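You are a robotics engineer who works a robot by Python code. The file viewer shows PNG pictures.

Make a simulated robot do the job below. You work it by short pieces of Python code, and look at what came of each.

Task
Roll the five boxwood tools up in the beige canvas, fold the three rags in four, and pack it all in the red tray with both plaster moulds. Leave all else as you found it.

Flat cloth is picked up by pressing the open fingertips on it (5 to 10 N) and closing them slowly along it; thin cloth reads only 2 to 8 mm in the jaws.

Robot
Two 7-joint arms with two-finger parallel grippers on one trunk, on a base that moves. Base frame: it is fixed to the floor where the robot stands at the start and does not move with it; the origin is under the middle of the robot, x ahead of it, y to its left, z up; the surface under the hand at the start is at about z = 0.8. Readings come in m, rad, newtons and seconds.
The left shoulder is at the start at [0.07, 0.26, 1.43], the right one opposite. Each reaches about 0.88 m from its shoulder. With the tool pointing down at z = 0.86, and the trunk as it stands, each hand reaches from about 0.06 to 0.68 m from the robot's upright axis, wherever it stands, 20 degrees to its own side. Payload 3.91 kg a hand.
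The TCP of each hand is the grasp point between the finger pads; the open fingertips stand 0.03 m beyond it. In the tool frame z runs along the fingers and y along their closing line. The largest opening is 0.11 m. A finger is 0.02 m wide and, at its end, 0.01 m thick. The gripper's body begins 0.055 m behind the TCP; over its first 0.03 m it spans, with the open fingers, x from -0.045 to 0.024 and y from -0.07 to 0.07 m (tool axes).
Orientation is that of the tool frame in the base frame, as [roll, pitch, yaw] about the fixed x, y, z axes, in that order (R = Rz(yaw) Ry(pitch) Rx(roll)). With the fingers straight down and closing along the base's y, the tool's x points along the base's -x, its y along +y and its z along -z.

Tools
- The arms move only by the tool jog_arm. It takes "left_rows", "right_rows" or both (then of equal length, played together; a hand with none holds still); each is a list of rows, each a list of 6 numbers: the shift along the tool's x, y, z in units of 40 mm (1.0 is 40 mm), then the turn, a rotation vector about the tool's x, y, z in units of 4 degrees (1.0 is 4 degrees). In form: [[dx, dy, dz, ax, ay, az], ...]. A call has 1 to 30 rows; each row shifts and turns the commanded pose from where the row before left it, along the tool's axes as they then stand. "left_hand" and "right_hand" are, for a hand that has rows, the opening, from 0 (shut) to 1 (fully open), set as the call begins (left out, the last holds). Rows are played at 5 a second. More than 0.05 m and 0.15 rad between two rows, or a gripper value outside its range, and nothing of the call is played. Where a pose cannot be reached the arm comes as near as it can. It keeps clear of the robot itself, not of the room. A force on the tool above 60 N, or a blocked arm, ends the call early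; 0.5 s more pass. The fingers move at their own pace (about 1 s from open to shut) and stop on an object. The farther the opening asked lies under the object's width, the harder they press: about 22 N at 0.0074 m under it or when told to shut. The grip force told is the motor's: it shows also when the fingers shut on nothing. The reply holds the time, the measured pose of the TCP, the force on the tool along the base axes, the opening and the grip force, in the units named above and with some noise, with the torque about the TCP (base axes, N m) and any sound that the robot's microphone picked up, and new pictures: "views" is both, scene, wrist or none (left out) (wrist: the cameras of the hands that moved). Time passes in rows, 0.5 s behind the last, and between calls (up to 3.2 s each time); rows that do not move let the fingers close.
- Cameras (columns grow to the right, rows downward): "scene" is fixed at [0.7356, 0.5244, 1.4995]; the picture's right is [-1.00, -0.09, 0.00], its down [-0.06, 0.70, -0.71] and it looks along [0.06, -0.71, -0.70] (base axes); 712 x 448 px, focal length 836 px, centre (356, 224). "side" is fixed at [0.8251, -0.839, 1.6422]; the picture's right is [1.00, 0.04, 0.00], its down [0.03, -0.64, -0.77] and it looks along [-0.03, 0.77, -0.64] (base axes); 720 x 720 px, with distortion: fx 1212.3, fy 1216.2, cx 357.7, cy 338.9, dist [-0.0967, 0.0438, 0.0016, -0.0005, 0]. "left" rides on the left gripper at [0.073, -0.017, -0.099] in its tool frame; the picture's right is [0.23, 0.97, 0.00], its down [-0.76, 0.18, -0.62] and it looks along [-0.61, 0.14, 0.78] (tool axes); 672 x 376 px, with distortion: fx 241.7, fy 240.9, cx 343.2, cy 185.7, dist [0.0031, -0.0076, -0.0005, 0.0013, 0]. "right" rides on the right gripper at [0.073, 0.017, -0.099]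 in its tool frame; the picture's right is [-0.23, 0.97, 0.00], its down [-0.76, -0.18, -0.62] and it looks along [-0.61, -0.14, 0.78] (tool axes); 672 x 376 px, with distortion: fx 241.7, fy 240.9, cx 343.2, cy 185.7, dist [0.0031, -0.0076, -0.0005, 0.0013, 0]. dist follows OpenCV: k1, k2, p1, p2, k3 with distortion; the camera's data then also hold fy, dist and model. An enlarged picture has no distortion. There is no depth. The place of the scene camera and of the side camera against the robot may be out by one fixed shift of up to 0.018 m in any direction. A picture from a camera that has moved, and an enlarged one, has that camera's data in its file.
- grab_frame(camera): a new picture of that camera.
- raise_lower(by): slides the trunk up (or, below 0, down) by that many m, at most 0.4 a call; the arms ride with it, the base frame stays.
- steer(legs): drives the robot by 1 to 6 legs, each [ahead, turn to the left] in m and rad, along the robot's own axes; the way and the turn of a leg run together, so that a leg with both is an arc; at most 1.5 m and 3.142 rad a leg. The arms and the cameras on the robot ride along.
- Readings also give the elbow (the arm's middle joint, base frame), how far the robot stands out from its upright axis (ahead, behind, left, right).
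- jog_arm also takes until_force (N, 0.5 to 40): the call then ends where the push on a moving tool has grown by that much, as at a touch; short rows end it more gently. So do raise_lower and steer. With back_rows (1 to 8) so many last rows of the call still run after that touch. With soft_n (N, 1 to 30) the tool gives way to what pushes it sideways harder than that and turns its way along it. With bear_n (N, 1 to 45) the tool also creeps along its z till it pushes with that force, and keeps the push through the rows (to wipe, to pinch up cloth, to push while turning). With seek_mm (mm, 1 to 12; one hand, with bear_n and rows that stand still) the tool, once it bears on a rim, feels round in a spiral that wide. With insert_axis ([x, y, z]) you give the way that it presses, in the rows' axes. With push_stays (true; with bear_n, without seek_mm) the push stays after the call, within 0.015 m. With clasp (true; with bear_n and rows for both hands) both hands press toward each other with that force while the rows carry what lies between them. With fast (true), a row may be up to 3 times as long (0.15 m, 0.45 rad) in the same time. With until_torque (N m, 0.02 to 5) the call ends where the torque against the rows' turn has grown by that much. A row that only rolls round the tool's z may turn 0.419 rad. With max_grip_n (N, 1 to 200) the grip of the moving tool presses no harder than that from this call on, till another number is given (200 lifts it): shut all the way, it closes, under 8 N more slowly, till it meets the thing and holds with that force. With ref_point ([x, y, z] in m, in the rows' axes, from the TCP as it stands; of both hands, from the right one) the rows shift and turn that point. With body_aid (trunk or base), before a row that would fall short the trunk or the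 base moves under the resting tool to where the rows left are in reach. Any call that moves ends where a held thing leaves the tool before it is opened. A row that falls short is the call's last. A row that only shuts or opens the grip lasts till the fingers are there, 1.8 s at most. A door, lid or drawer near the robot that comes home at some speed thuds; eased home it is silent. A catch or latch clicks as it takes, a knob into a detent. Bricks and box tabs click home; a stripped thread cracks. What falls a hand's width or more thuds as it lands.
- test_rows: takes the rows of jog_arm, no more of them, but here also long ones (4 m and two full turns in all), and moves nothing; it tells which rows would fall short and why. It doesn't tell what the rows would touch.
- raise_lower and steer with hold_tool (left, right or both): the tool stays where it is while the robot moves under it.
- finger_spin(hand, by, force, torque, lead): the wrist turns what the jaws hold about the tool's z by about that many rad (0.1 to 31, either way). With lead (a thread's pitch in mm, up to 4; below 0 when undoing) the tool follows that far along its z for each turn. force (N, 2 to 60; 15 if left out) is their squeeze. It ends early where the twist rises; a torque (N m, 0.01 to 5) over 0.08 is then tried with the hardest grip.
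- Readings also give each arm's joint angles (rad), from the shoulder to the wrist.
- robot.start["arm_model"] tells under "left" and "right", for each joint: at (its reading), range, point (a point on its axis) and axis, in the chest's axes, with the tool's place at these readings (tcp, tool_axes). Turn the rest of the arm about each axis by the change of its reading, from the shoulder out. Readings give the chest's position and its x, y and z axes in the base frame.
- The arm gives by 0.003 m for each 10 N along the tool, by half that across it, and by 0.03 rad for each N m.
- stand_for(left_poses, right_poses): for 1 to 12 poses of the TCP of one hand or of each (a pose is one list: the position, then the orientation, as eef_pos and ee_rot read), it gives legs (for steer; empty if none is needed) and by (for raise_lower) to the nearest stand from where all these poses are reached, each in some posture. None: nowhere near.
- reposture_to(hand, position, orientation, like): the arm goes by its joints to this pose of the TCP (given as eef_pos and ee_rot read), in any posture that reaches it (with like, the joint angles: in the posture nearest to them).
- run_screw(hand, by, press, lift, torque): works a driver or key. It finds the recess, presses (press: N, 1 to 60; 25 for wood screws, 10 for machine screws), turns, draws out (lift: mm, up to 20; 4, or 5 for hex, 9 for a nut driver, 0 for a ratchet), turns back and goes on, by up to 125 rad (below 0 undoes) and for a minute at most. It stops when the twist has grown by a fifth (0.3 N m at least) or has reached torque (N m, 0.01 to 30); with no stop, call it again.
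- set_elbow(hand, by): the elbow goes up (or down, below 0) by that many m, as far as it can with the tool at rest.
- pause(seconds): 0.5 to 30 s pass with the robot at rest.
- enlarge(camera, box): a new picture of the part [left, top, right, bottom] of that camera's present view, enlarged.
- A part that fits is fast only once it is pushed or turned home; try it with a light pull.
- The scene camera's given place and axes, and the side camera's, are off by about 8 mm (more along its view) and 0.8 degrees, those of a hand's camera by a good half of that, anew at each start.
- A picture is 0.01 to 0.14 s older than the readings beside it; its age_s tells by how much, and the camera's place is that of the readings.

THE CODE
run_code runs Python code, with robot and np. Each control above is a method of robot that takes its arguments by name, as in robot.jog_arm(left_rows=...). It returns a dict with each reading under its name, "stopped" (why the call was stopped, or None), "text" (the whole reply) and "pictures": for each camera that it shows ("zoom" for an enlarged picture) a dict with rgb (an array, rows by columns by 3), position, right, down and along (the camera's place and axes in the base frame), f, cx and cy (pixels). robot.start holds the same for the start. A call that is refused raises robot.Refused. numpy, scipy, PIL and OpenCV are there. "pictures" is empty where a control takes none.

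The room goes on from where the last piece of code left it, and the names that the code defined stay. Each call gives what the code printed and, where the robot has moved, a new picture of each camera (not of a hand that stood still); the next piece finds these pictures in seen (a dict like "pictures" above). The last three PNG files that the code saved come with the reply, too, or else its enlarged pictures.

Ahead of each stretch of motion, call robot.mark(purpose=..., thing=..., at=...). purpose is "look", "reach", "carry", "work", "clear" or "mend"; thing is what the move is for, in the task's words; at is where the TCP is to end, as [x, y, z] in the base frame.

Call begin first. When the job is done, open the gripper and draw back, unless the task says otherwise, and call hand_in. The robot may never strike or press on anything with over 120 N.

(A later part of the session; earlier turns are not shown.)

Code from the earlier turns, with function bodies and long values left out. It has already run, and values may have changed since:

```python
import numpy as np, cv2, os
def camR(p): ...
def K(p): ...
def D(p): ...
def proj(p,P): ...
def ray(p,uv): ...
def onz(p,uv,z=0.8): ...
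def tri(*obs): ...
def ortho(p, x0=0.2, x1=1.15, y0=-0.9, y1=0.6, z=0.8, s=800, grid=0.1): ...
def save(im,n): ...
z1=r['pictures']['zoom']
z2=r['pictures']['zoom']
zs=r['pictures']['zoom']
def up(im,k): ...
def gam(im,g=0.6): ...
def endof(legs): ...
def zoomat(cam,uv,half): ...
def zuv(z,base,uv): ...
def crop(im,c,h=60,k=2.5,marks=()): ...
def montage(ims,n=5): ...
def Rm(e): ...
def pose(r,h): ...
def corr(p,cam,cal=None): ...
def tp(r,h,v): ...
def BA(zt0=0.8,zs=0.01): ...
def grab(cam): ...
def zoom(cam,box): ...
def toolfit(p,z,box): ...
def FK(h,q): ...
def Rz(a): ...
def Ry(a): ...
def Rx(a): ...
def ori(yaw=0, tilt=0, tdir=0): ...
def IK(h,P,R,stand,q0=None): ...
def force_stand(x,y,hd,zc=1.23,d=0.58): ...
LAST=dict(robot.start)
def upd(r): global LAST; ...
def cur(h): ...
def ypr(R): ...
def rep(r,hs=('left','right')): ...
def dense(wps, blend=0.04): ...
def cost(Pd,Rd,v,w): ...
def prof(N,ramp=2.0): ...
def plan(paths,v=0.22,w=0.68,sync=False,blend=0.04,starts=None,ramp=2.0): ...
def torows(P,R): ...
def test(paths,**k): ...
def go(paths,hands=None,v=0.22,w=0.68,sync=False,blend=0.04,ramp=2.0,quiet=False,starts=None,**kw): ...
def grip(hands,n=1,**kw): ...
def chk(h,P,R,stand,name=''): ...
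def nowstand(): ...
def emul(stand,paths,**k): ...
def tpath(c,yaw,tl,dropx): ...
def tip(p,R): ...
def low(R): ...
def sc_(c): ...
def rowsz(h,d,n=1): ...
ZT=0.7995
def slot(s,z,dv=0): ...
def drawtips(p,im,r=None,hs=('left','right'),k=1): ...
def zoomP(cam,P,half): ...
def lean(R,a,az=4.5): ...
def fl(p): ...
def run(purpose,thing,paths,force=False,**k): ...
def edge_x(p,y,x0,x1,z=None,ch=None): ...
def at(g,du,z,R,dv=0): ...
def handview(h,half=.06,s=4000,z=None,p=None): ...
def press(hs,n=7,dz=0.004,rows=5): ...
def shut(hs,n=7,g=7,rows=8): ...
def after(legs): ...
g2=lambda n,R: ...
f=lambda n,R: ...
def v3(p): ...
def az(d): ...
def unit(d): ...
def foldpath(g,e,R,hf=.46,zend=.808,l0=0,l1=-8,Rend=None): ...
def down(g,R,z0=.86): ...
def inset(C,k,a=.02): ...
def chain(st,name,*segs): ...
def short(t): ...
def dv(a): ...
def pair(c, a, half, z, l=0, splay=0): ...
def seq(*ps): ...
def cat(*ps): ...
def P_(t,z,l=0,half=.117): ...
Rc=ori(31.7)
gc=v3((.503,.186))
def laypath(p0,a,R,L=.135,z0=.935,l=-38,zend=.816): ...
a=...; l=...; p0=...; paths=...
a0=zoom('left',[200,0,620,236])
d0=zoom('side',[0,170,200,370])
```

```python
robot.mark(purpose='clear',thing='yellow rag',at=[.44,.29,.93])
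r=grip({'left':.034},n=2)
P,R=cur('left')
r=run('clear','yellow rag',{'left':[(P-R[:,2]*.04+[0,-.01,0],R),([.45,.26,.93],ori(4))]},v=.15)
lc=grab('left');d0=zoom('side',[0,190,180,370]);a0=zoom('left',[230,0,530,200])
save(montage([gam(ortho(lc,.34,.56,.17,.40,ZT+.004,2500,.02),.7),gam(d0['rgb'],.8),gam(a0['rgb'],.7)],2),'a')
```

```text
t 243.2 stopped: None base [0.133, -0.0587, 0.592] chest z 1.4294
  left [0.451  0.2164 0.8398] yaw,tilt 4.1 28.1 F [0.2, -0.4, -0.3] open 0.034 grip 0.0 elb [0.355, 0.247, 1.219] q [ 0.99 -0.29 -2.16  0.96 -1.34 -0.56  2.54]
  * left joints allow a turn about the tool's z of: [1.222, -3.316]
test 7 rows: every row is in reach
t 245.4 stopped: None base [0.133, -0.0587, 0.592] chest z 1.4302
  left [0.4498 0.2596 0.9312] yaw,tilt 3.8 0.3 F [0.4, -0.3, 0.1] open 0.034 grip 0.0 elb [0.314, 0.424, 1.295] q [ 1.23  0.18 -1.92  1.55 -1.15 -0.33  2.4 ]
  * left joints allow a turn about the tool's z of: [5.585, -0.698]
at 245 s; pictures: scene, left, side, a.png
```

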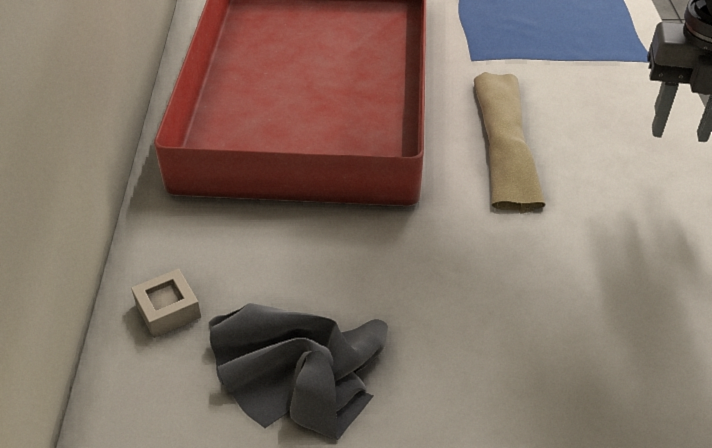

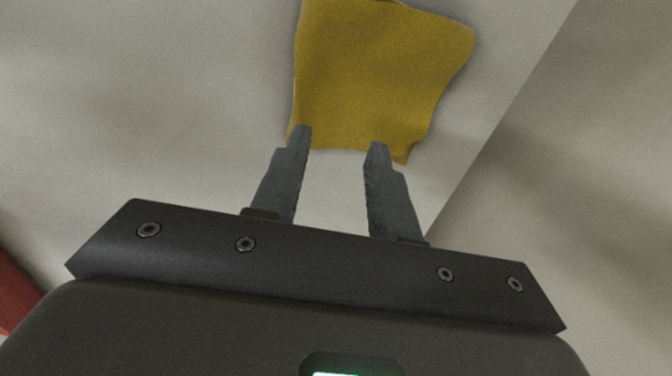

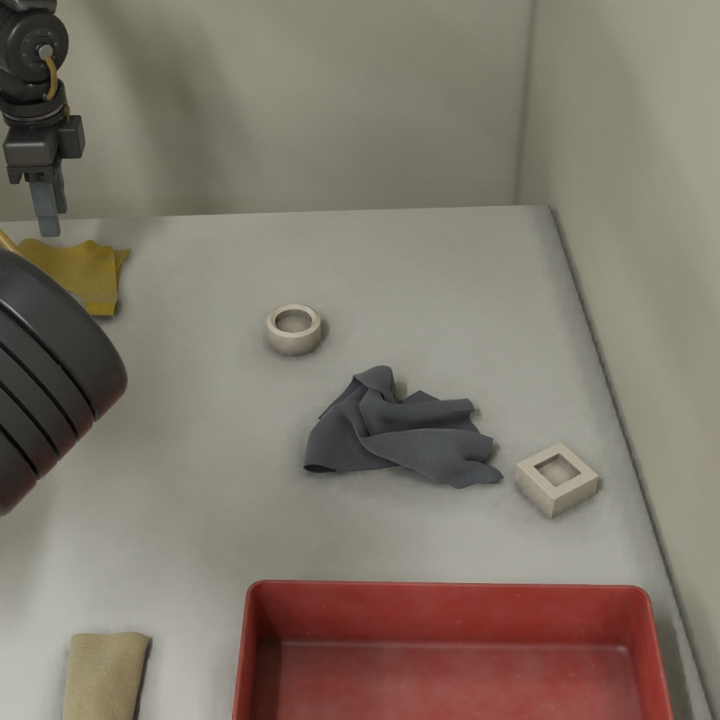

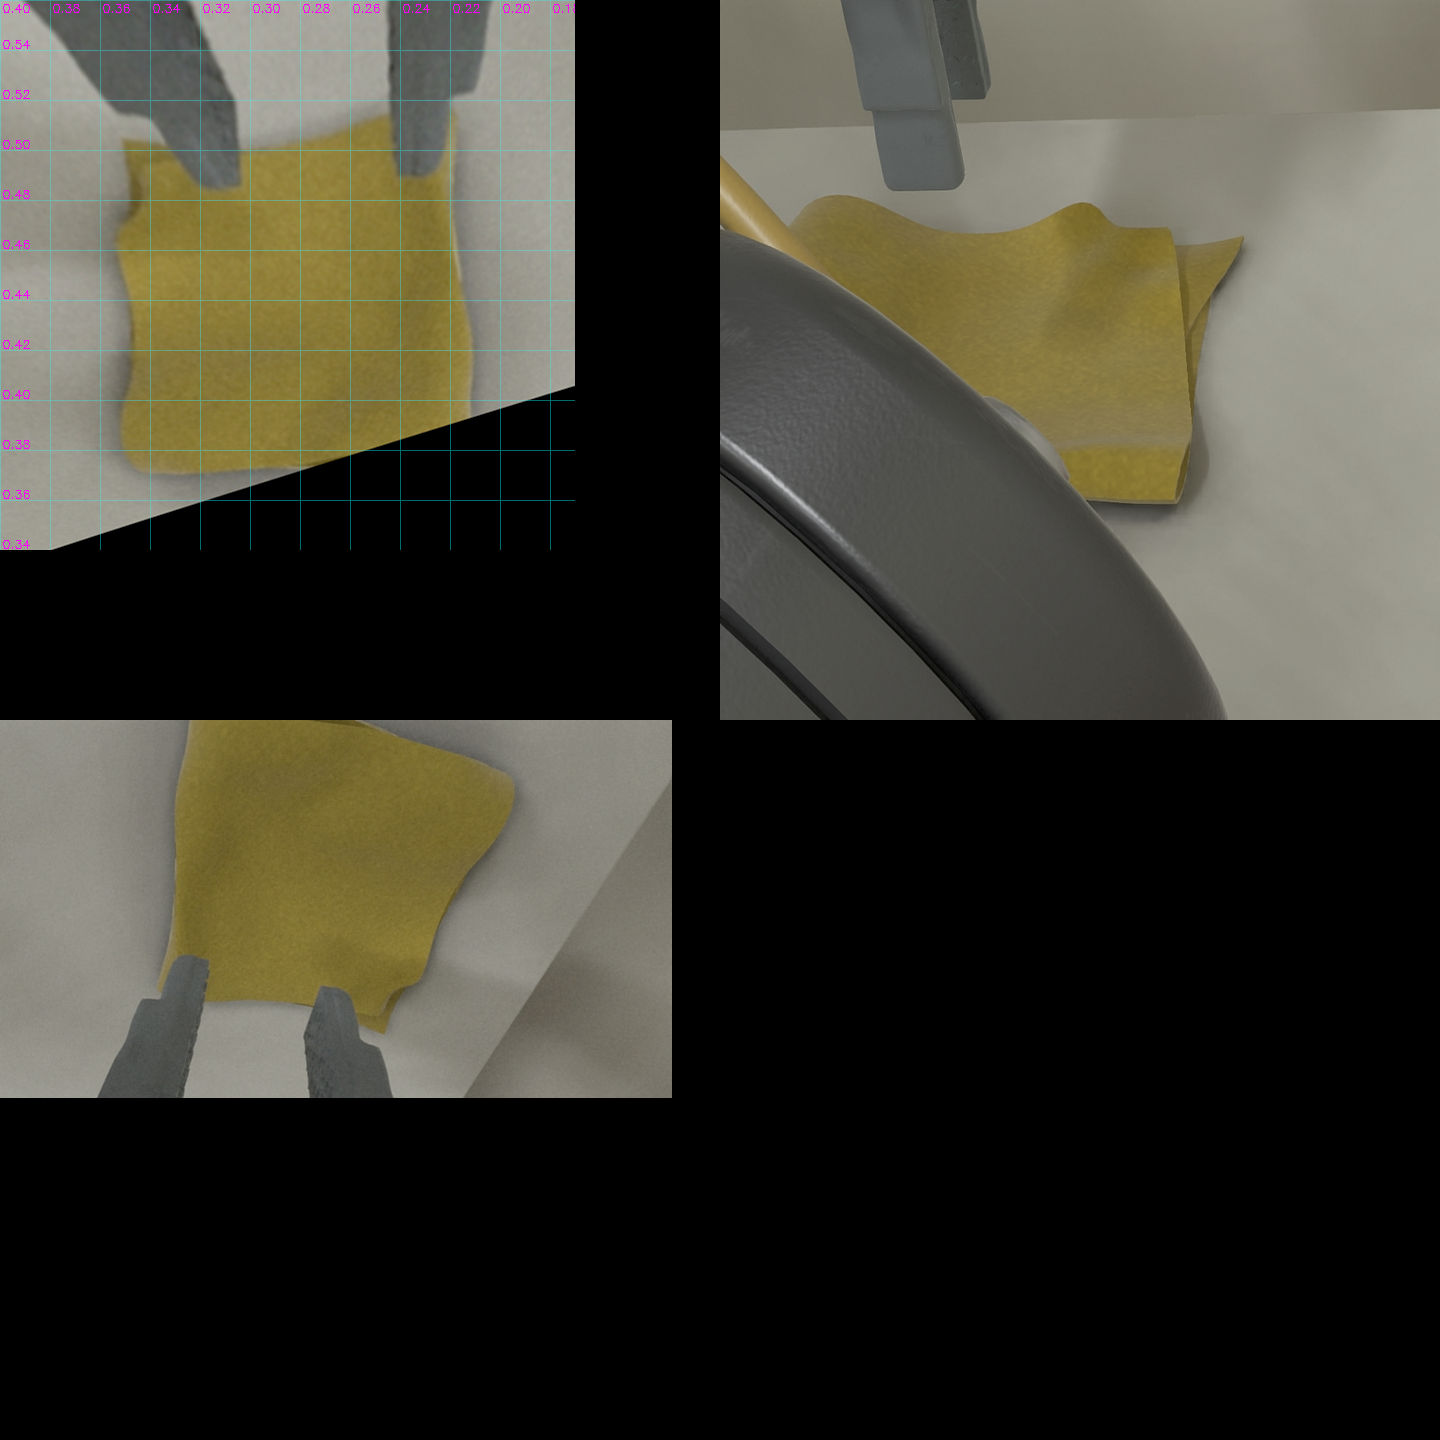

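```python
S=sc_('scene'); D=sc_('side')
save(S['rgb'],'a.png'); save(D['rgb'],'b.png')
import inspect
print(nowstand())
```

```text
(0.1316, -0.0603, np.float64(34.09687582102708), 1.4302)
at 245 s; pictures: a.png.png, b.png.png
```

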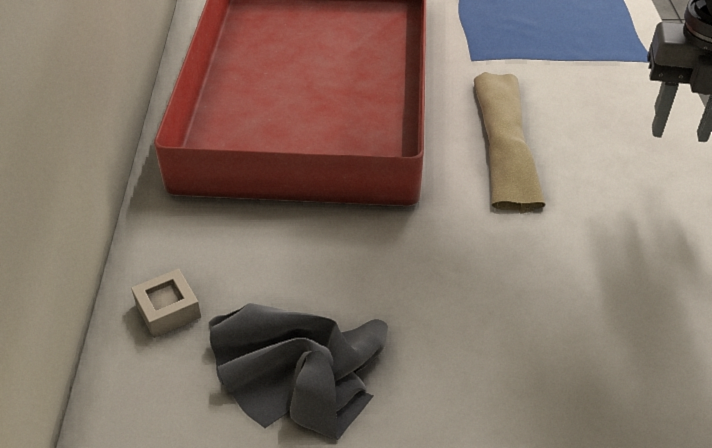

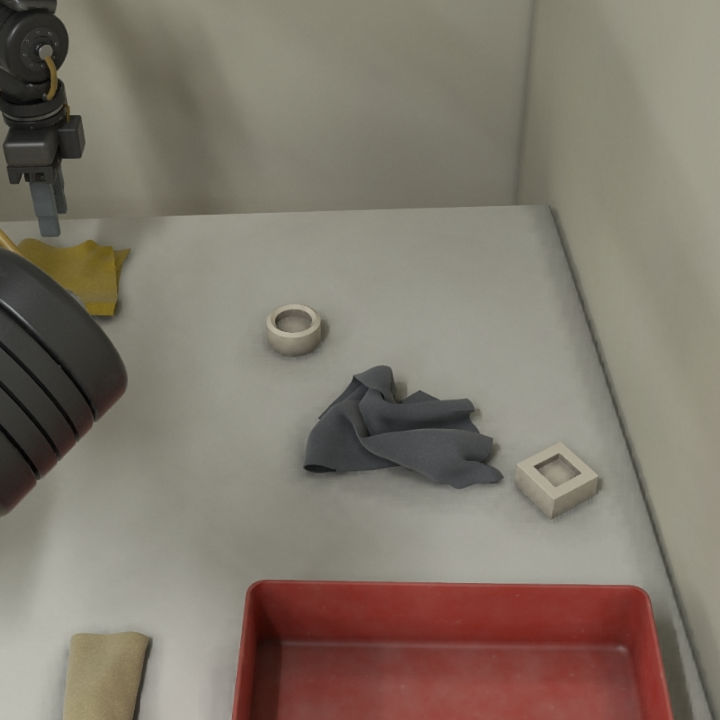

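```python
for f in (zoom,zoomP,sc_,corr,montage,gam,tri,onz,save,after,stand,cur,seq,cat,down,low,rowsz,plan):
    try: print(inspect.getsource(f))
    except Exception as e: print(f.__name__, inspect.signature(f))
zs=zoom('scene',[195,290,405,448]); zd=zoom('side',[290,345,520,505])
save(gam(zs['rgb'],0.55),'a'); save(gam(zd['rgb'],0.55),'b')
```

```text
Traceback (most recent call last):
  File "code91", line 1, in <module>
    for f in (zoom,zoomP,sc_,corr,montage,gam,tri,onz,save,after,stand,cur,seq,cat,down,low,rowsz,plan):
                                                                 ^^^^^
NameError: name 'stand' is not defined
at 245 s; pictures: none, as the robot has not moved
```

```python
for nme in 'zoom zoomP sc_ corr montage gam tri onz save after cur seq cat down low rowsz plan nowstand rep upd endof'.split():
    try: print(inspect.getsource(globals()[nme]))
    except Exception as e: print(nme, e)
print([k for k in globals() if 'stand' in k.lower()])
zs=zoom('scene',[195,290,405,448]); zd=zoom('side',[290,345,520,505])
save(gam(zs['rgb'],0.55),'a'); save(gam(zd['rgb'],0.55),'b')
```

```text
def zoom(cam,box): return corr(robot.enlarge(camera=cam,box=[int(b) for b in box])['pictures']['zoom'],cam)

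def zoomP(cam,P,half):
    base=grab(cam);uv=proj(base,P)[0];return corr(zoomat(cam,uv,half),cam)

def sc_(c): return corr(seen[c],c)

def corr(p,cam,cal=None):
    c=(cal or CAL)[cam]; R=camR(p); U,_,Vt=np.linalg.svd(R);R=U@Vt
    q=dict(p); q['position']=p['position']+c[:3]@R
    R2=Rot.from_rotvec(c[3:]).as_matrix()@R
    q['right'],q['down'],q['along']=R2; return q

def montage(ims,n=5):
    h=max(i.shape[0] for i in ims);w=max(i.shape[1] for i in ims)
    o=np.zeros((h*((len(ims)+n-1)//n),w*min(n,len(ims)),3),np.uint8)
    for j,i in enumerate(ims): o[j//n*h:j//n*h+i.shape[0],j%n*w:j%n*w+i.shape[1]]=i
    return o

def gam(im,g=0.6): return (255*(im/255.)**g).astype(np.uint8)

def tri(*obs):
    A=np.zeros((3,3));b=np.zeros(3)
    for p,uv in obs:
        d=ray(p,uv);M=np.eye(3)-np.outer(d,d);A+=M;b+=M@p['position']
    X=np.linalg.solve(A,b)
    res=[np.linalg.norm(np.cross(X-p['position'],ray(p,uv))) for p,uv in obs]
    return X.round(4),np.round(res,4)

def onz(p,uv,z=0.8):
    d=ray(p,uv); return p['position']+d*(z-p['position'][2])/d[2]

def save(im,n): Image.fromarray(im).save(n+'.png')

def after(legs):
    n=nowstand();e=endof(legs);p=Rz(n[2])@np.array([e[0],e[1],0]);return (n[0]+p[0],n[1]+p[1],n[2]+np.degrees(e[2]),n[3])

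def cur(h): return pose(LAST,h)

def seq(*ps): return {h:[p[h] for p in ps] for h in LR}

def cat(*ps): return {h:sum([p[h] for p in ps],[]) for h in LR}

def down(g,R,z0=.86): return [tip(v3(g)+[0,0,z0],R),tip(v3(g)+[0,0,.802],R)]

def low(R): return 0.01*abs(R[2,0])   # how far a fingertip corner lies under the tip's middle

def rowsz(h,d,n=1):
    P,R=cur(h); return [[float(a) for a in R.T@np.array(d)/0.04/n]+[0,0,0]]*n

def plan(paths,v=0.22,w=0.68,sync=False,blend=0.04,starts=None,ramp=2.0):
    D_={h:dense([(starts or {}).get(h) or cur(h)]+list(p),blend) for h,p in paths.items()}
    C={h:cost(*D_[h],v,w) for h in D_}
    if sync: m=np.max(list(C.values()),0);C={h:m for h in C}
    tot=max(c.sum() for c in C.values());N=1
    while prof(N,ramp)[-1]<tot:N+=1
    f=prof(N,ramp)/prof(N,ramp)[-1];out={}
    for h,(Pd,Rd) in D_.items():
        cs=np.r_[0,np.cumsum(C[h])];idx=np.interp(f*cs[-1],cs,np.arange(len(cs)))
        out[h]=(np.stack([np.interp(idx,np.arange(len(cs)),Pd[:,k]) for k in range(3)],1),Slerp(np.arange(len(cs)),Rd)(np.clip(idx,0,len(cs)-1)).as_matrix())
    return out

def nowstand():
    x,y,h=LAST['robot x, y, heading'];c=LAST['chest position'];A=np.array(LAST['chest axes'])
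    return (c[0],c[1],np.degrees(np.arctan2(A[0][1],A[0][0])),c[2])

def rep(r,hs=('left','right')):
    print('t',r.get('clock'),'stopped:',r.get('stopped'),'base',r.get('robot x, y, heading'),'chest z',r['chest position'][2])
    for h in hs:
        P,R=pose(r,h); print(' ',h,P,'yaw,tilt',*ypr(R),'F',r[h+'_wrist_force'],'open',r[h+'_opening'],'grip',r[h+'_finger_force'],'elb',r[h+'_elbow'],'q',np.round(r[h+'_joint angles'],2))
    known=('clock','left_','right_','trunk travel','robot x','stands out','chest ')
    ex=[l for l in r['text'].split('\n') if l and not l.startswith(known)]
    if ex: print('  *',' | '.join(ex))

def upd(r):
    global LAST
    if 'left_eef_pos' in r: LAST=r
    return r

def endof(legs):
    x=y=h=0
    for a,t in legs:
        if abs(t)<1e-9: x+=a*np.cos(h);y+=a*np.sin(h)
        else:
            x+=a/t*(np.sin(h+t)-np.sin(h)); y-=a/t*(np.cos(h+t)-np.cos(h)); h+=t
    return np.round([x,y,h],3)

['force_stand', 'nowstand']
at 245 s; pictures: a.png, b.png
```

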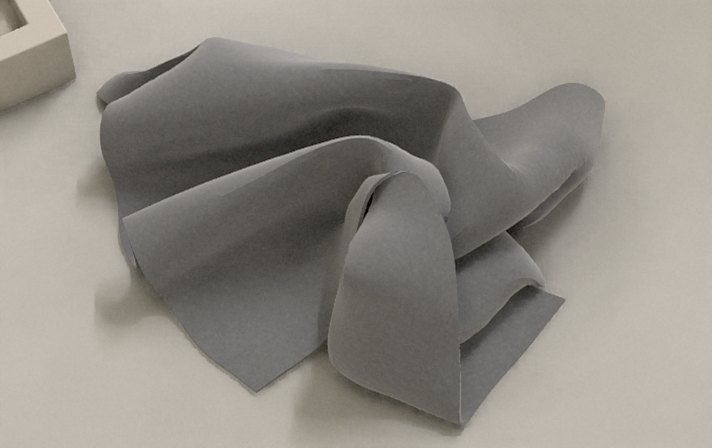

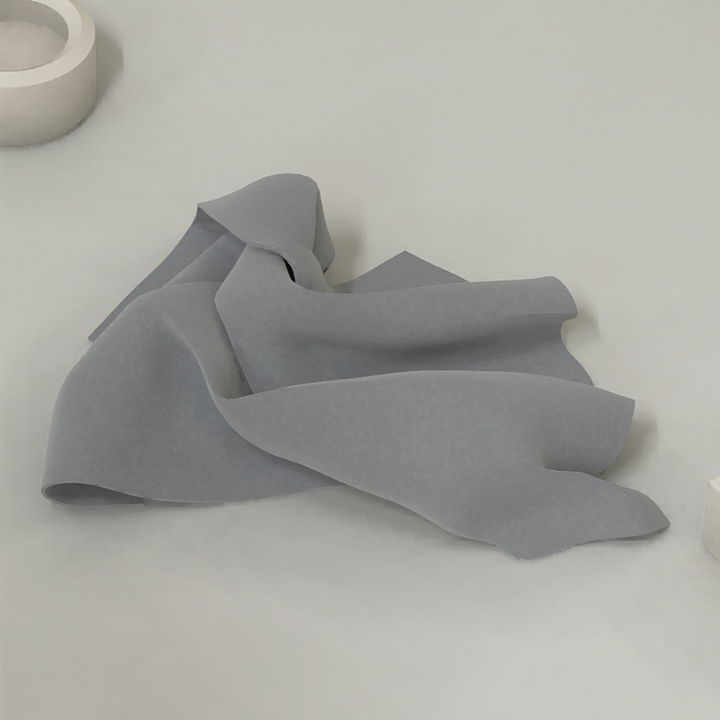

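```python
print('g1',tri((zs,(257,392)),(zd,(405,250))))
print('g1 edge->g3',onz(zs,(195,342),.802),onz(zd,(468,281),.802), 'edge->g2',onz(zs,(328,345),.802),onz(zd,(335,286),.802))
print('g3',tri((zs,(98,95)),(zd,(668,526))))
print('wave1',tri((zs,(122,218)),(zd,(557,277))))
print('wave2',tri((zs,(103,108)),(zd,(635,400))))
for uv in [(668,528),(620,540),(560,548),(520,558),(460,535),(545,465),(600,478),(645,495)]: print(uv,onz(zd,uv,.802).round(3),onz(zd,uv,.812).round(3))
z1=zoom('side',[440,425,520,495]); z2=zoom('scene',[185,285,275,345])
o1=ortho(zd,.72,1.0,-.08,.16,.802,2600,.02);o2=ortho(zs,.72,1.0,-.08,.16,.802,2600,.02)
save(gam(z1['rgb'],.5),'a');save(gam(z2['rgb'],.45),'b');save(gam(montage([o1,o2],2),.6),'c')
```

```text
Traceback (most recent call last):
  File "code93", line 1, in <module>
    print('g1',tri((zs,(257,392)),(zd,(405,250))))
               ~~~^^^^^^^^^^^^^^^^^^^^^^^^^^^^^^^
  File "code2", line 22, in tri
    d=ray(p,uv);M=np.eye(3)-np.outer(d,d);A+=M;b+=M@p['position']
  File "code2", line 15, in ray
    q=cv2.undistortPoints(np.array([[uv]],float),K(p),D(p))[0,0]
                                                      ~^^^
TypeError: 'dict' object is not callable
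at 245 s; pictures: none, as the robot has not moved
```

```python
def D(p): return np.array(p['dist'],float) if 'dist' in p else np.zeros(5)
def stand(x,y,deg,cz): return (x,y,deg,cz)
print('g1',tri((zs,(257,392)),(zd,(405,250))))
print('g1 edge->g3',onz(zs,(195,342),.802),onz(zd,(468,281),.802), 'edge->g2',onz(zs,(328,345),.802),onz(zd,(335,286),.802))
print('g3',tri((zs,(98,95)),(zd,(668,526))))
print('wave1',tri((zs,(122,218)),(zd,(557,277))))
print('wave2',tri((zs,(103,108)),(zd,(635,400))))
for uv in [(668,528),(620,540),(560,548),(520,558),(460,535),(545,465),(600,478),(645,495)]: print(uv,onz(zd,uv,.802).round(3),onz(zd,uv,.812).round(3))
z1=zoom('side',[440,425,520,495]); z2=zoom('scene',[185,285,275,345])
o1=ortho(zd,.72,1.0,-.08,.16,.802,2600,.02);o2=ortho(zs,.72,1.0,-.08,.16,.802,2600,.02)
save(gam(z1['rgb'],.5),'a');save(gam(z2['rgb'],.45),'b');save(gam(montage([o1,o2],2),.6),'c')
```

```text
g1 (array([0.8521, 0.1162, 0.8003]), array([0.0001, 0.0001]))
g1 edge->g3 [0.87639994 0.09967654 0.802     ] [0.87290605 0.10000181 0.802     ] edge->g2 [0.83024761 0.09672937 0.802     ] [0.8291922  0.09575753 0.802     ]
g3 (array([ 0.9334, -0.0057,  0.7991]), array([0., 0.]))
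wave1 (array([0.902 , 0.0712, 0.8318]), array([0.0024, 0.0024]))
wave2 (array([0.9225, 0.0209, 0.8267]), array([0., 0.]))
(668, 528) [ 0.933 -0.009  0.802] [ 0.932 -0.019  0.812]
(620, 540) [ 0.918 -0.015  0.802] [ 0.917 -0.025  0.812]
(560, 548) [ 0.9   -0.019  0.802] [ 0.899 -0.029  0.812]
(520, 558) [ 0.887 -0.024  0.802] [ 0.887 -0.033  0.812]
(460, 535) [ 0.869 -0.015  0.802] [ 0.869 -0.025  0.812]
(545, 465) [0.896 0.016 0.802] [0.895 0.006 0.812]
(600, 478) [0.913 0.011 0.802] [0.912 0.001 0.812]
(645, 495) [0.927 0.004 0.802] [ 0.925 -0.005  0.812]
at 245 s; pictures: a.png, b.png, c.png
```

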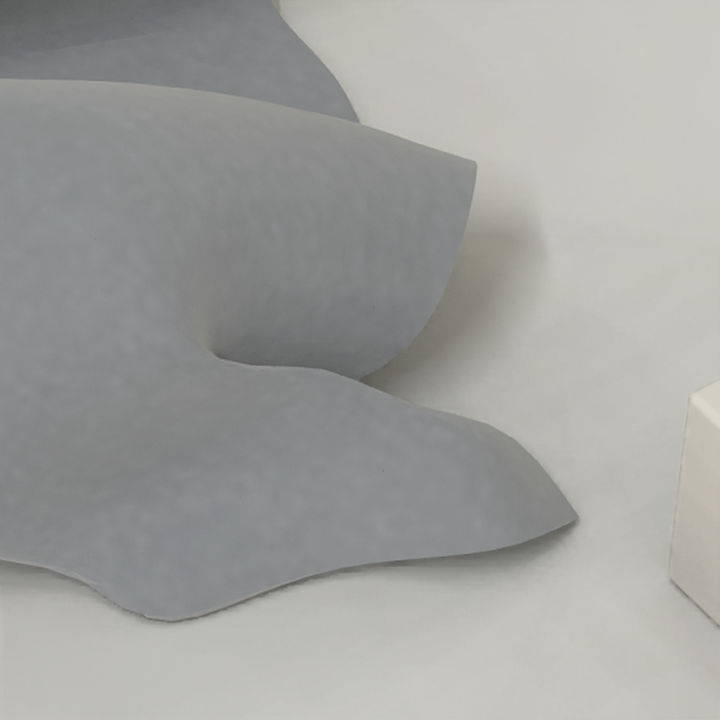

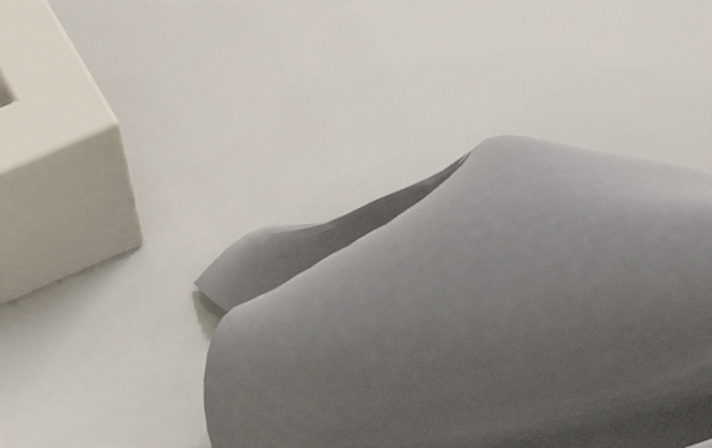

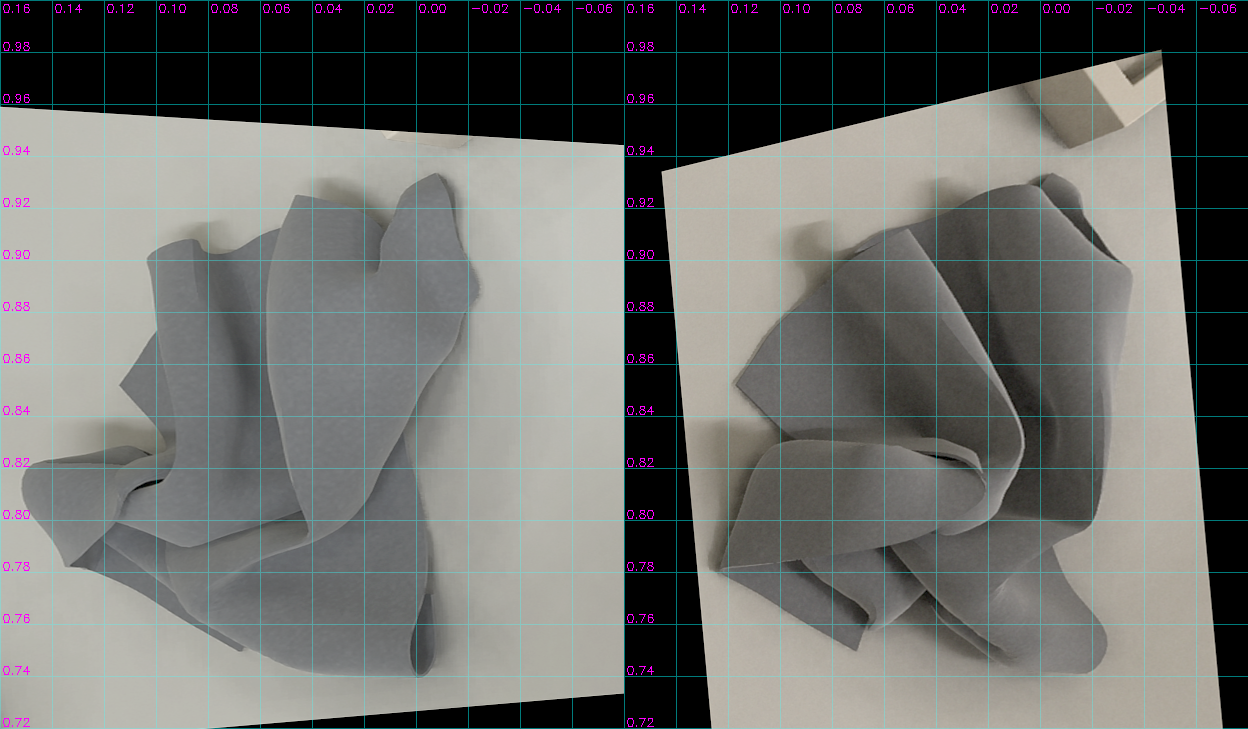

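```python
from scipy.optimize import least_squares
def legs_to(x,y,deg,first=None):
    n=nowstand()
    def f(p):
        a=after2([[p[0],p[1]],[p[2],np.radians(deg-n[2])-p[1]]]);return [a[0]-x,a[1]-y,(p[0]-(first if first is not None else p[2]))*.01]
    s=least_squares(f,[.1,-.2,.1]).x
    return [[round(float(s[0]),4),round(float(s[1]),4)],[round(float(s[2]),4),round(float(np.radians(deg-n[2])-s[1]),4)]]
def after2(legs):
    n=nowstand();x,y,h=n[0],n[1],np.radians(n[2])
    for a,t in legs:
        if abs(t)<1e-9: x+=a*np.cos(h);y+=a*np.sin(h)
        else: x+=a/t*(np.sin(h+t)-np.sin(h)); y-=a/t*(np.cos(h+t)-np.cos(h)); h+=t
    return (x,y,np.degrees(h),n[3])
print(legs_to(.29,-.03,10,0.04)); print(after2([[0.17,-0.42]]), after2([[0.05,-0.42],[0.115,0]]))
print(LAST['text'][:1500])
g1p=np.array([.852,.116,0])+.018*dv(-34)+.021*dv(-124);print(g1p)
RL=ori(-34)
for st in [(0.29,-0.025,10,1.43-.08),(0.29,-0.025,10,1.43-.11)]:
    print(st)
    emul(st,{'left':[tip(g1p+[0,0,.88],RL),tip(g1p+[0,0,.80],RL),tip([.84,.225,.82],ori(-73))]})
    emul(st,{'right':[tip([.88,-.07,.9],ori(110)),tip([.91,0,.80],ori(110))]})
    P=[pair([.85,.11],17,.117,.83),pair([.85,.08],12,.117,1.045),pair([.82,0],5,.117,1.045),pair([.82,0],5,.117,1.02),pair([.70,-.01],5,.117,.895),pair([.80,0],5,.117,.812)]
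    emul(st,seq(*P))
```

```text
[[0.04, -0.4942], [0.1224, 0.0736]]
(np.float64(0.2879937370497666), np.float64(0.003092895175321221), np.float64(10.032648425532507), 1.4302) (np.float64(0.2908396520724822), np.float64(-0.021620959596399897), np.float64(10.032648425532507), 1.4302)
clock: 245.4
left_eef_pos: [0.4498, 0.2596, 0.9312]
left_ee_rot: [3.138, 0.003, -3.075]
left_wrist_force: [0.4, -0.3, 0.1]
left_moment: [0.04, 0.07, -0.01]
left_opening: 0.034
left_finger_force: 0.0
left_joint angles: [1.232, 0.18, -1.923, 1.548, -1.148, -0.33, 2.402]
left_elbow: [0.314, 0.424, 1.295]
right_eef_pos: [0.4192, -0.2498, 0.9289]
right_ee_rot: [-3.14, -0.003, -1.656]
right_wrist_force: [-0.1, -0.2, 0.3]
right_moment: [0.02, 0.0, 0.01]
right_opening: 0.0396
right_finger_force: 0.1
right_joint angles: [0.806, 0.99, -2.149, 2.375, -0.719, -1.114, 1.663]
right_elbow: [0.632, -0.4, 1.259]
left joints allow a turn about the tool's z of: [5.585, -0.698]
trunk travel left (down, up): [-0.94, 0.0]
robot x, y, heading: [0.133, -0.0587, 0.592]
stands out: [0.52, 0.28, 0.37, 0.64]
chest position: [0.1316, -0.0603, 1.4302]
chest axes: [[0.8281, 0.5606, -0.0001], [-0.5606, 0.8281, 0.0002], [0.0002, -0.0001, 1.0]]
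[0.85517963 0.08852474 0.        ]
(0.29, -0.025, 10, 1.3499999999999999)
test 12 rows: every row is in reach
test 16 rows: every row is in reach
test 27 rows: every row is in reach
(0.29, -0.025, 10, 1.3199999999999998)
test 12 rows: every row is in reach
test 16 rows: every row is in reach
test 27 rows: every row is in reach
at 245 s; pictures: scene, side
```

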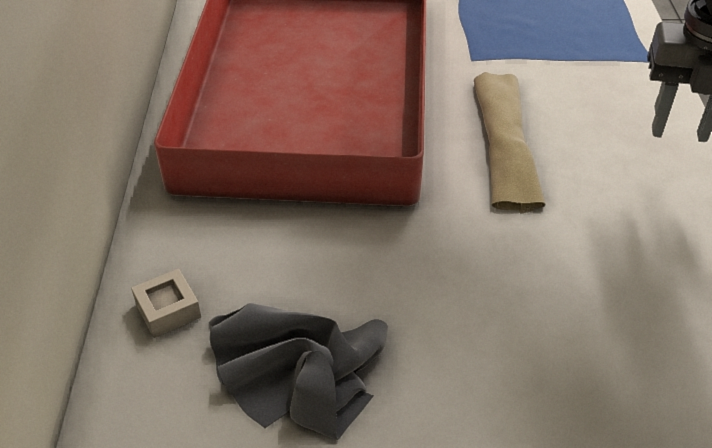

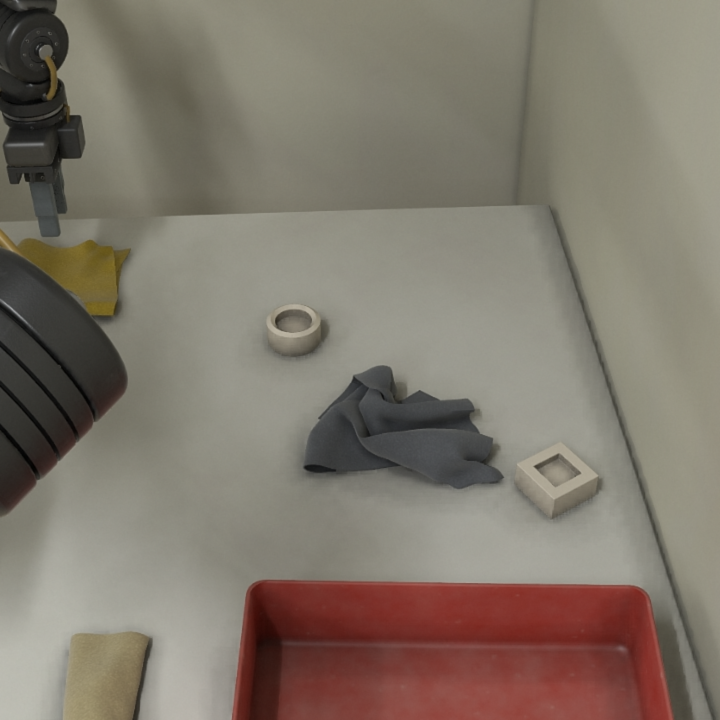

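```python
robot.mark(purpose='reach',thing='grey rag',at=fl(g1p+[0,0,.84]))
r=upd(robot.steer(legs=[[0.05,-0.42],[0.115,0]]));rep(r)
assert not r['stopped']
run('reach','grey rag',{'left':[tip(g1p+[0,0,.955],RL)],'right':[tip([.66,-.2,.99],ori(95)),tip([.87,-.10,1.0],ori(108))]},hands={'left':.034,'right':.034},quiet=True)
r=upd(robot.raise_lower(by=-0.08));rep(r)
save(gam(handview('left',.08,4000),.6),'a')
```

```text
t 248.2 stopped: None base [0.2919, -0.0204, 0.178] chest z 1.4301
  left [0.7138 0.1443 0.9291] yaw,tilt -20.0 0.1 F [0.4, -0.1, 0.1] open 0.034 grip 0.0 elb [0.653, 0.349, 1.294] q [ 1.23  0.18 -1.92  1.55 -1.15 -0.33  2.4 ]
  right [ 0.4801 -0.31    0.9286] yaw,tilt 61.2 0.2 F [0.1, 0.3, 0.3] open 0.0396 grip 0.0 elb [0.611, -0.535, 1.26] q [ 0.8   0.99 -2.14  2.38 -0.72 -1.11  1.66]
test 13 rows: every row is in reach
t 252.9 stopped: None base [0.2917, -0.0204, 0.178] chest z 1.3502
  left [0.8518 0.0878 0.9086] yaw,tilt -33.9 0.4 F [0.2, -0.1, 0.2] open 0.034 grip 0.1 elb [0.682, 0.225, 1.266] q [ 1.37 -0.16 -1.98  0.86 -1.16  0.08  1.88]
  right [ 0.8671 -0.1001  0.9527] yaw,tilt 108.1 0.2 F [0.1, 0.0, -0.1] open 0.0337 grip 0.1 elb [0.782, -0.297, 1.315] q [ 1.51  0.34 -1.96  1.45 -1.15 -0.01  0.98]
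at 253 s; pictures: scene, right, left, side, a.png
```

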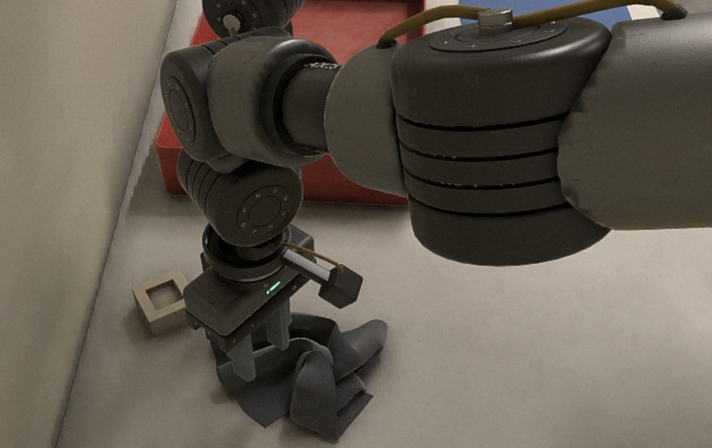

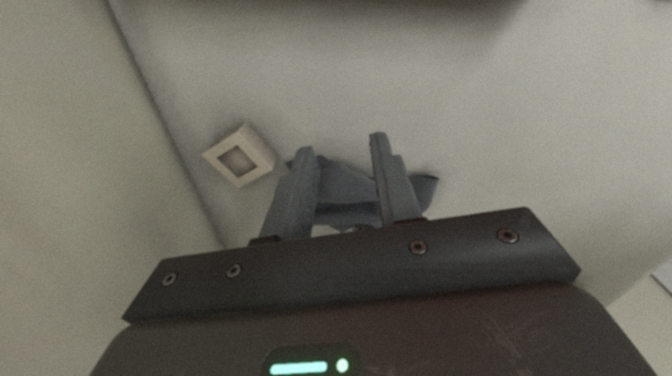

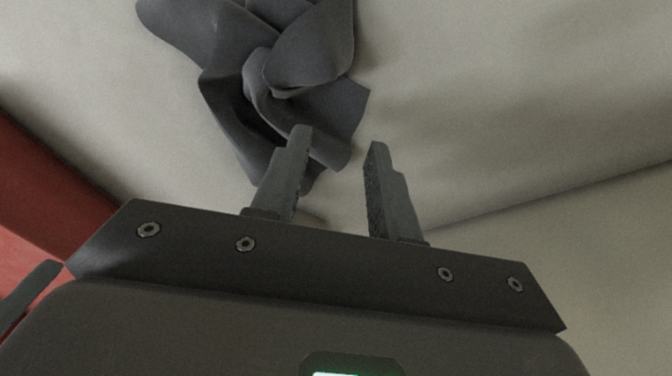

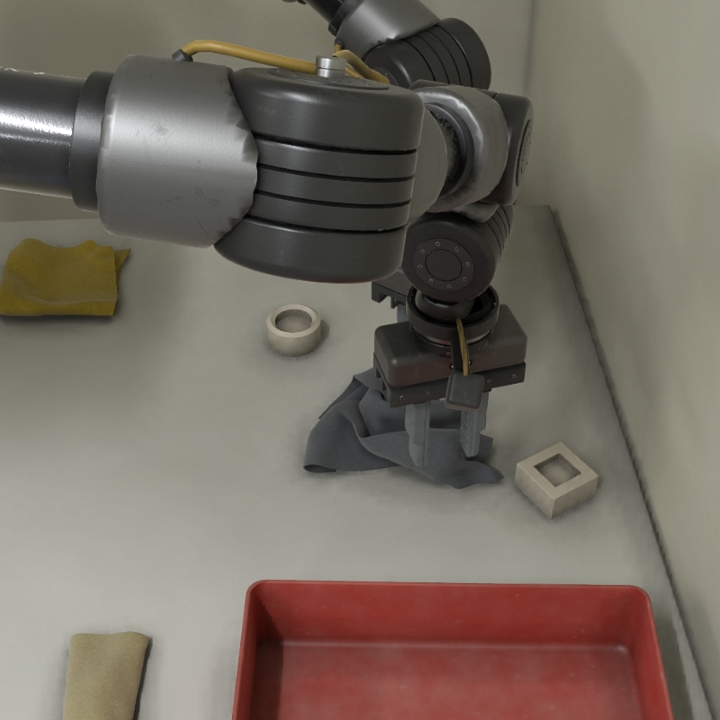

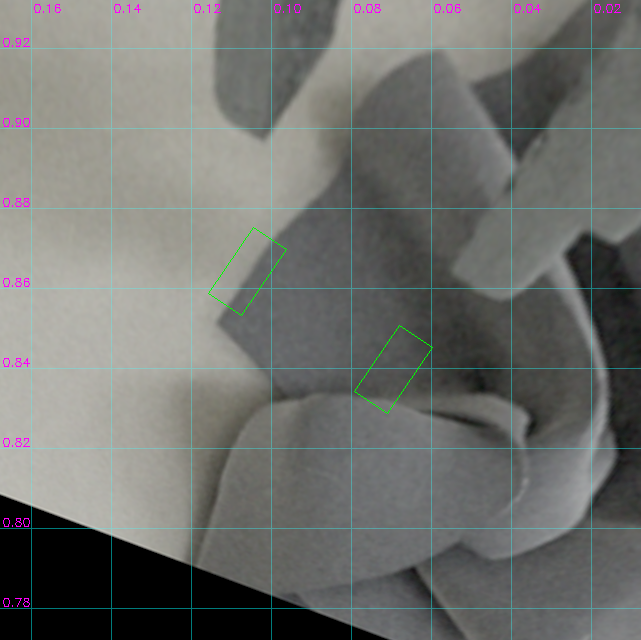

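```python
g1p=np.array([.8565,.0862,0])
run('reach','grey rag',{'left':[tip(g1p+[0,0,.86],RL),tip(g1p+[0,0,.807],RL)]},v=.15,quiet=True)
robot.mark(purpose='work',thing='grey rag',at=fl(g1p+[0,0,.83]))
press(['left'],dz=.005,rows=4); r=shut(['left'],g=7.5,rows=3)
save(gam(zoomP('scene',g1p+[0,0,.81],60)['rgb'],.55),'a')
```

```text
test 5 rows: every row is in reach
t 255.5 stopped: None base [0.2917, -0.0204, 0.178] chest z 1.3502
  left [0.8573 0.0857 0.8315] yaw,tilt -33.9 0.2 F [-1.0, 0.4, 7.9] open 0.034 grip 0.1 elb [0.644, 0.143, 1.197] q [ 1.17 -0.38 -2.3   0.3  -1.01  0.38  1.74]
  * left joints allow a turn about the tool's z of: [5.061, -0.175]
t 258.8 stopped: None base [0.2917, -0.0204, 0.178] chest z 1.3502
  left [0.8575 0.0856 0.8315] yaw,tilt -34.3 0.1 F [-0.6, -0.6, 7.8] open 0.0026 grip 6.9 elb [0.643, 0.142, 1.196] q [ 1.16 -0.38 -2.29  0.29 -1.01  0.38  1.71]
  * left joints allow a turn about the tool's z of: [5.061, 0.0]
at 259 s; pictures: scene, left, side, a.png
```

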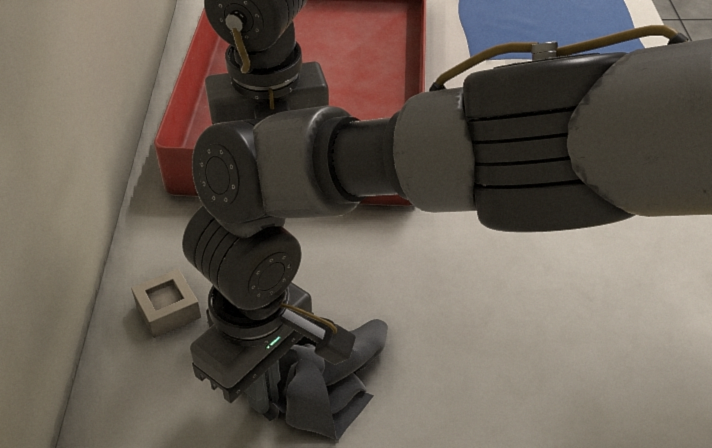

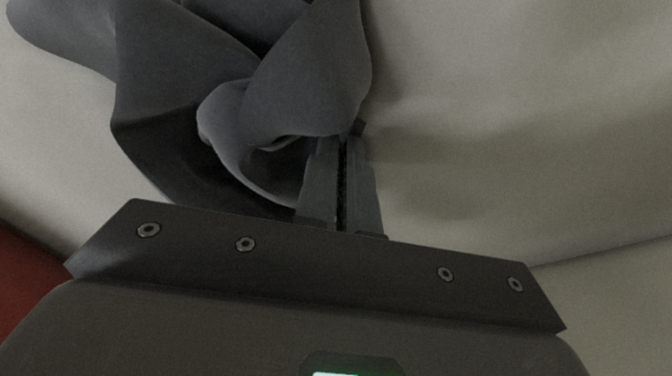

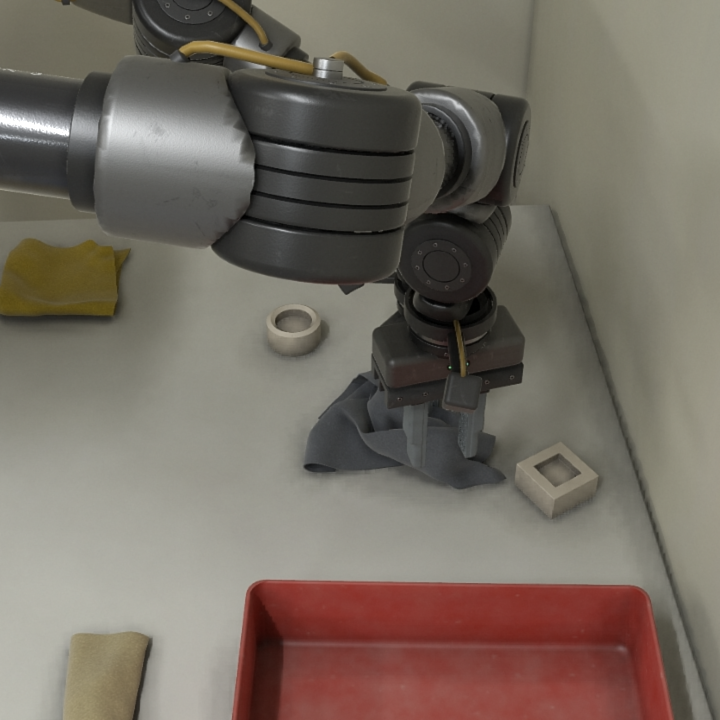

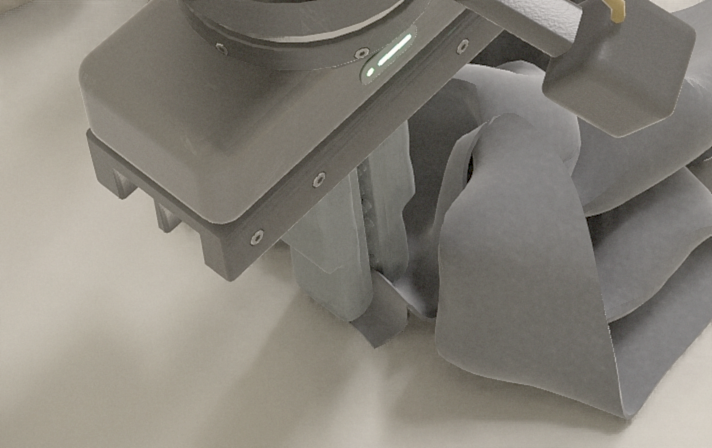

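```python
run('work','grey rag',{'left':[tip([.856,.095,.822],ori(-38)),tip([.848,.16,.83],ori(-55)),tip([.825,.245,.82],ori(-68))]},v=.15,hands={'left':0},max_grip_n=15)
zd=zoom('side',[270,280,540,510]);zs=zoom('scene',[170,280,420,448])
save(gam(zd['rgb'],.6),'a');save(gam(zs['rgb'],.55),'b')
```

```text
test 8 rows: every row is in reach
t 260.9 stopped: None base [0.2917, -0.0204, 0.178] chest z 1.3506
  left [0.8237 0.2464 0.8468] yaw,tilt -67.6 0.2 F [0.3, -0.2, 0.3] open 0.0026 grip 12.9 elb [0.646, 0.363, 1.21] q [ 1.2   0.22 -1.75  1.   -1.16 -0.16  0.98]
  * left joints allow a turn about the tool's z of: [4.363, -2.443]
at 261 s; pictures: scene, left, side, a.png, b.png
```

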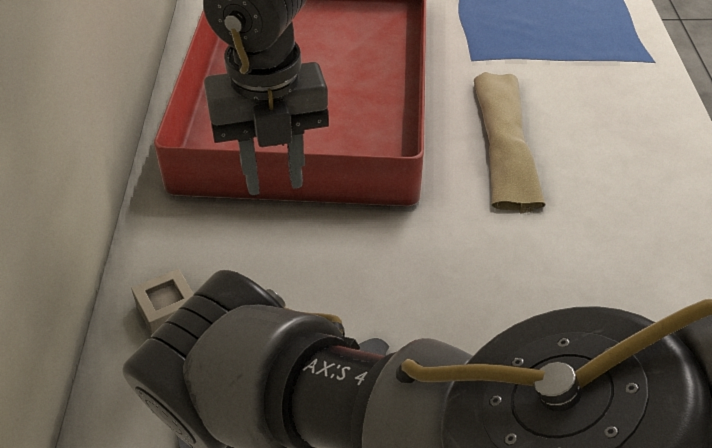

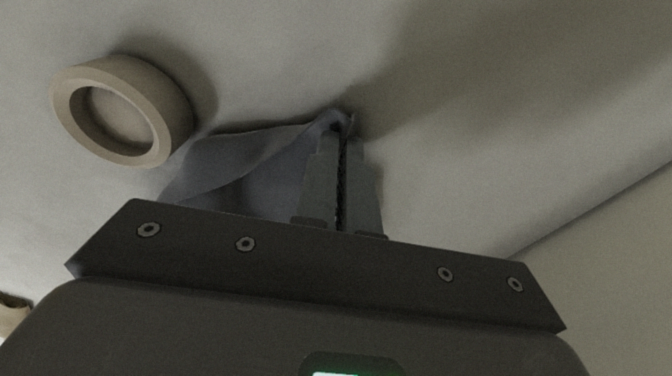

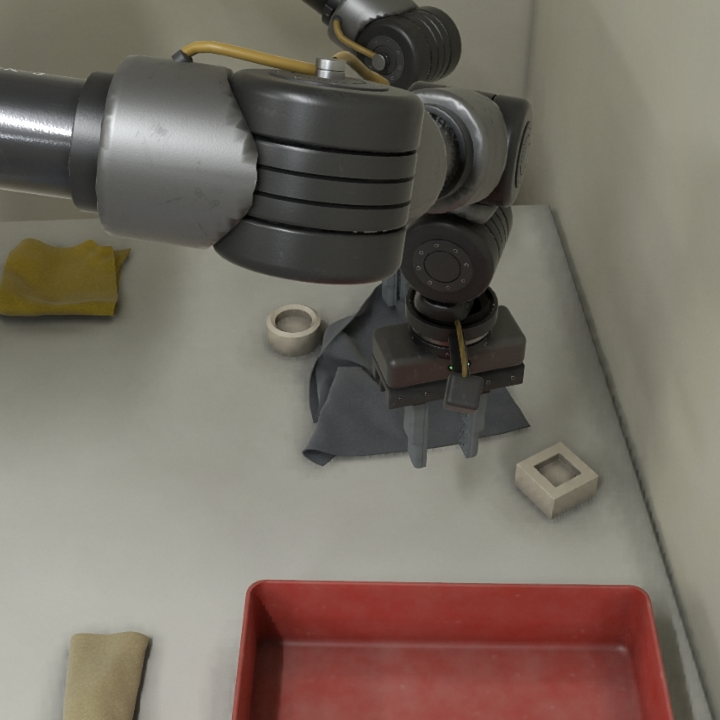

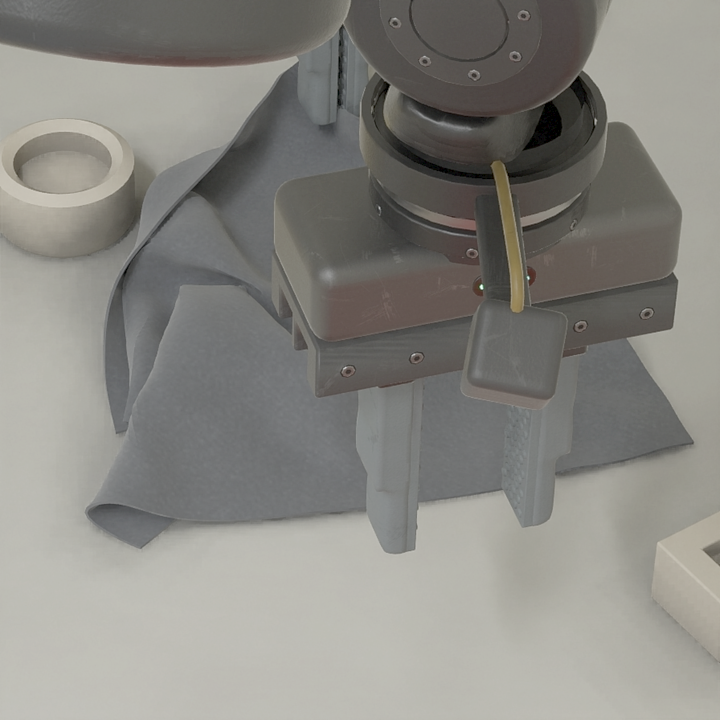

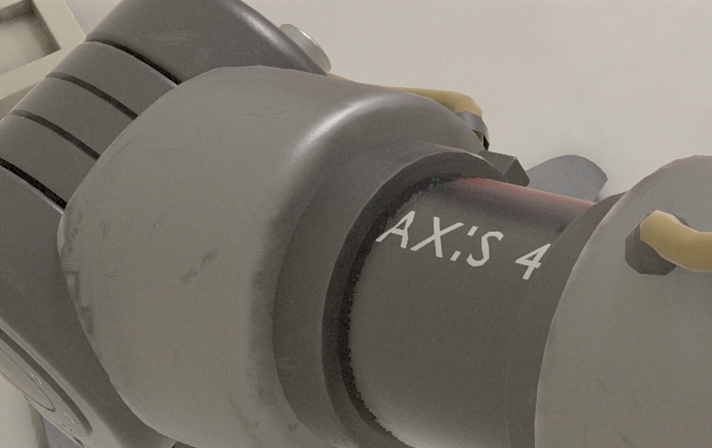

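```python
g3=onz(zd,(693,442),.801);e1=onz(zd,(628,340),.801);e2=onz(zd,(560,474),.801);print(g3,az(e1-g3),az(e2-g3),np.linalg.norm(g3[:2]-[.824,.246]))
pr=grab('right')
save(gam(montage([ortho(pr,.7,1.02,-.08,.26,.801,2000,.02),ortho(zd,.7,1.02,-.08,.26,.801,2000,.02)],2),.6),'a')
a=az(e1-g3)-90
g3p=v3(g3[:2])+.021*dv(a+180)+.018*dv(a+90);print(a,g3p)
RR=ori(a+90)
test({'right':[tip(g3p+[0,0,.87],RR),tip(g3p+[0,0,.80],RR)]})
n=nowstand()
for dz,dh in [(-.05,0),(-.1,0),(0,8),(-.05,8),(0,15)]:
    print(dz,dh);emul((n[0],n[1],n[2]+dh,n[3]+dz),{'right':[tip(g3p+[0,0,.87],RR),tip(g3p+[0,0,.80],RR)]})
```

```text
[0.96362602 0.06597156 0.801     ] 110.76769078735444 -159.15574469817037 0.22782814679710522
20.76769078735444 [0.93760804 0.07535585 0.        ]
test 8 rows: right hand would fall short: row 6, 7, 8 (row 6: joint 3 at its end (1 is at the shoulder); short by 0.036 m and 0.0 rad; the last pose is in reach with the trunk moved by -0.05 m; with body_aid the robot looks for a place from which the rows are in reach)
-0.05 0
test 8 rows: right hand would fall short: row 6, 7, 8 (row 6: joint 3 at its end (1 is at the shoulder); short by 0.016 m and 0.0 rad; another posture of the arm reaches the last pose; with body_aid the robot looks for a place from which the rows are in reach)
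-0.1 0
test 8 rows: right hand would fall short: row 7 (row 7: joint 3 at its end (1 is at the shoulder); short by 0.021 m and 0.0 rad; another posture of the arm reaches the last pose; with body_aid the robot looks for a place from which the rows are in reach)
0 8
test 7 rows: right hand would fall short: row 6, 7 (row 6: joint 3 at its end (1 is at the shoulder); short by 0.01 m and 0.0 rad; another posture of the arm reaches the last pose; with body_aid the robot looks for a place from which the rows are in reach)
-0.05 8
test 6 rows: every row is in reach
0 15
test 6 rows: every row is in reach
at 261 s; pictures: scene, side, a.png
```

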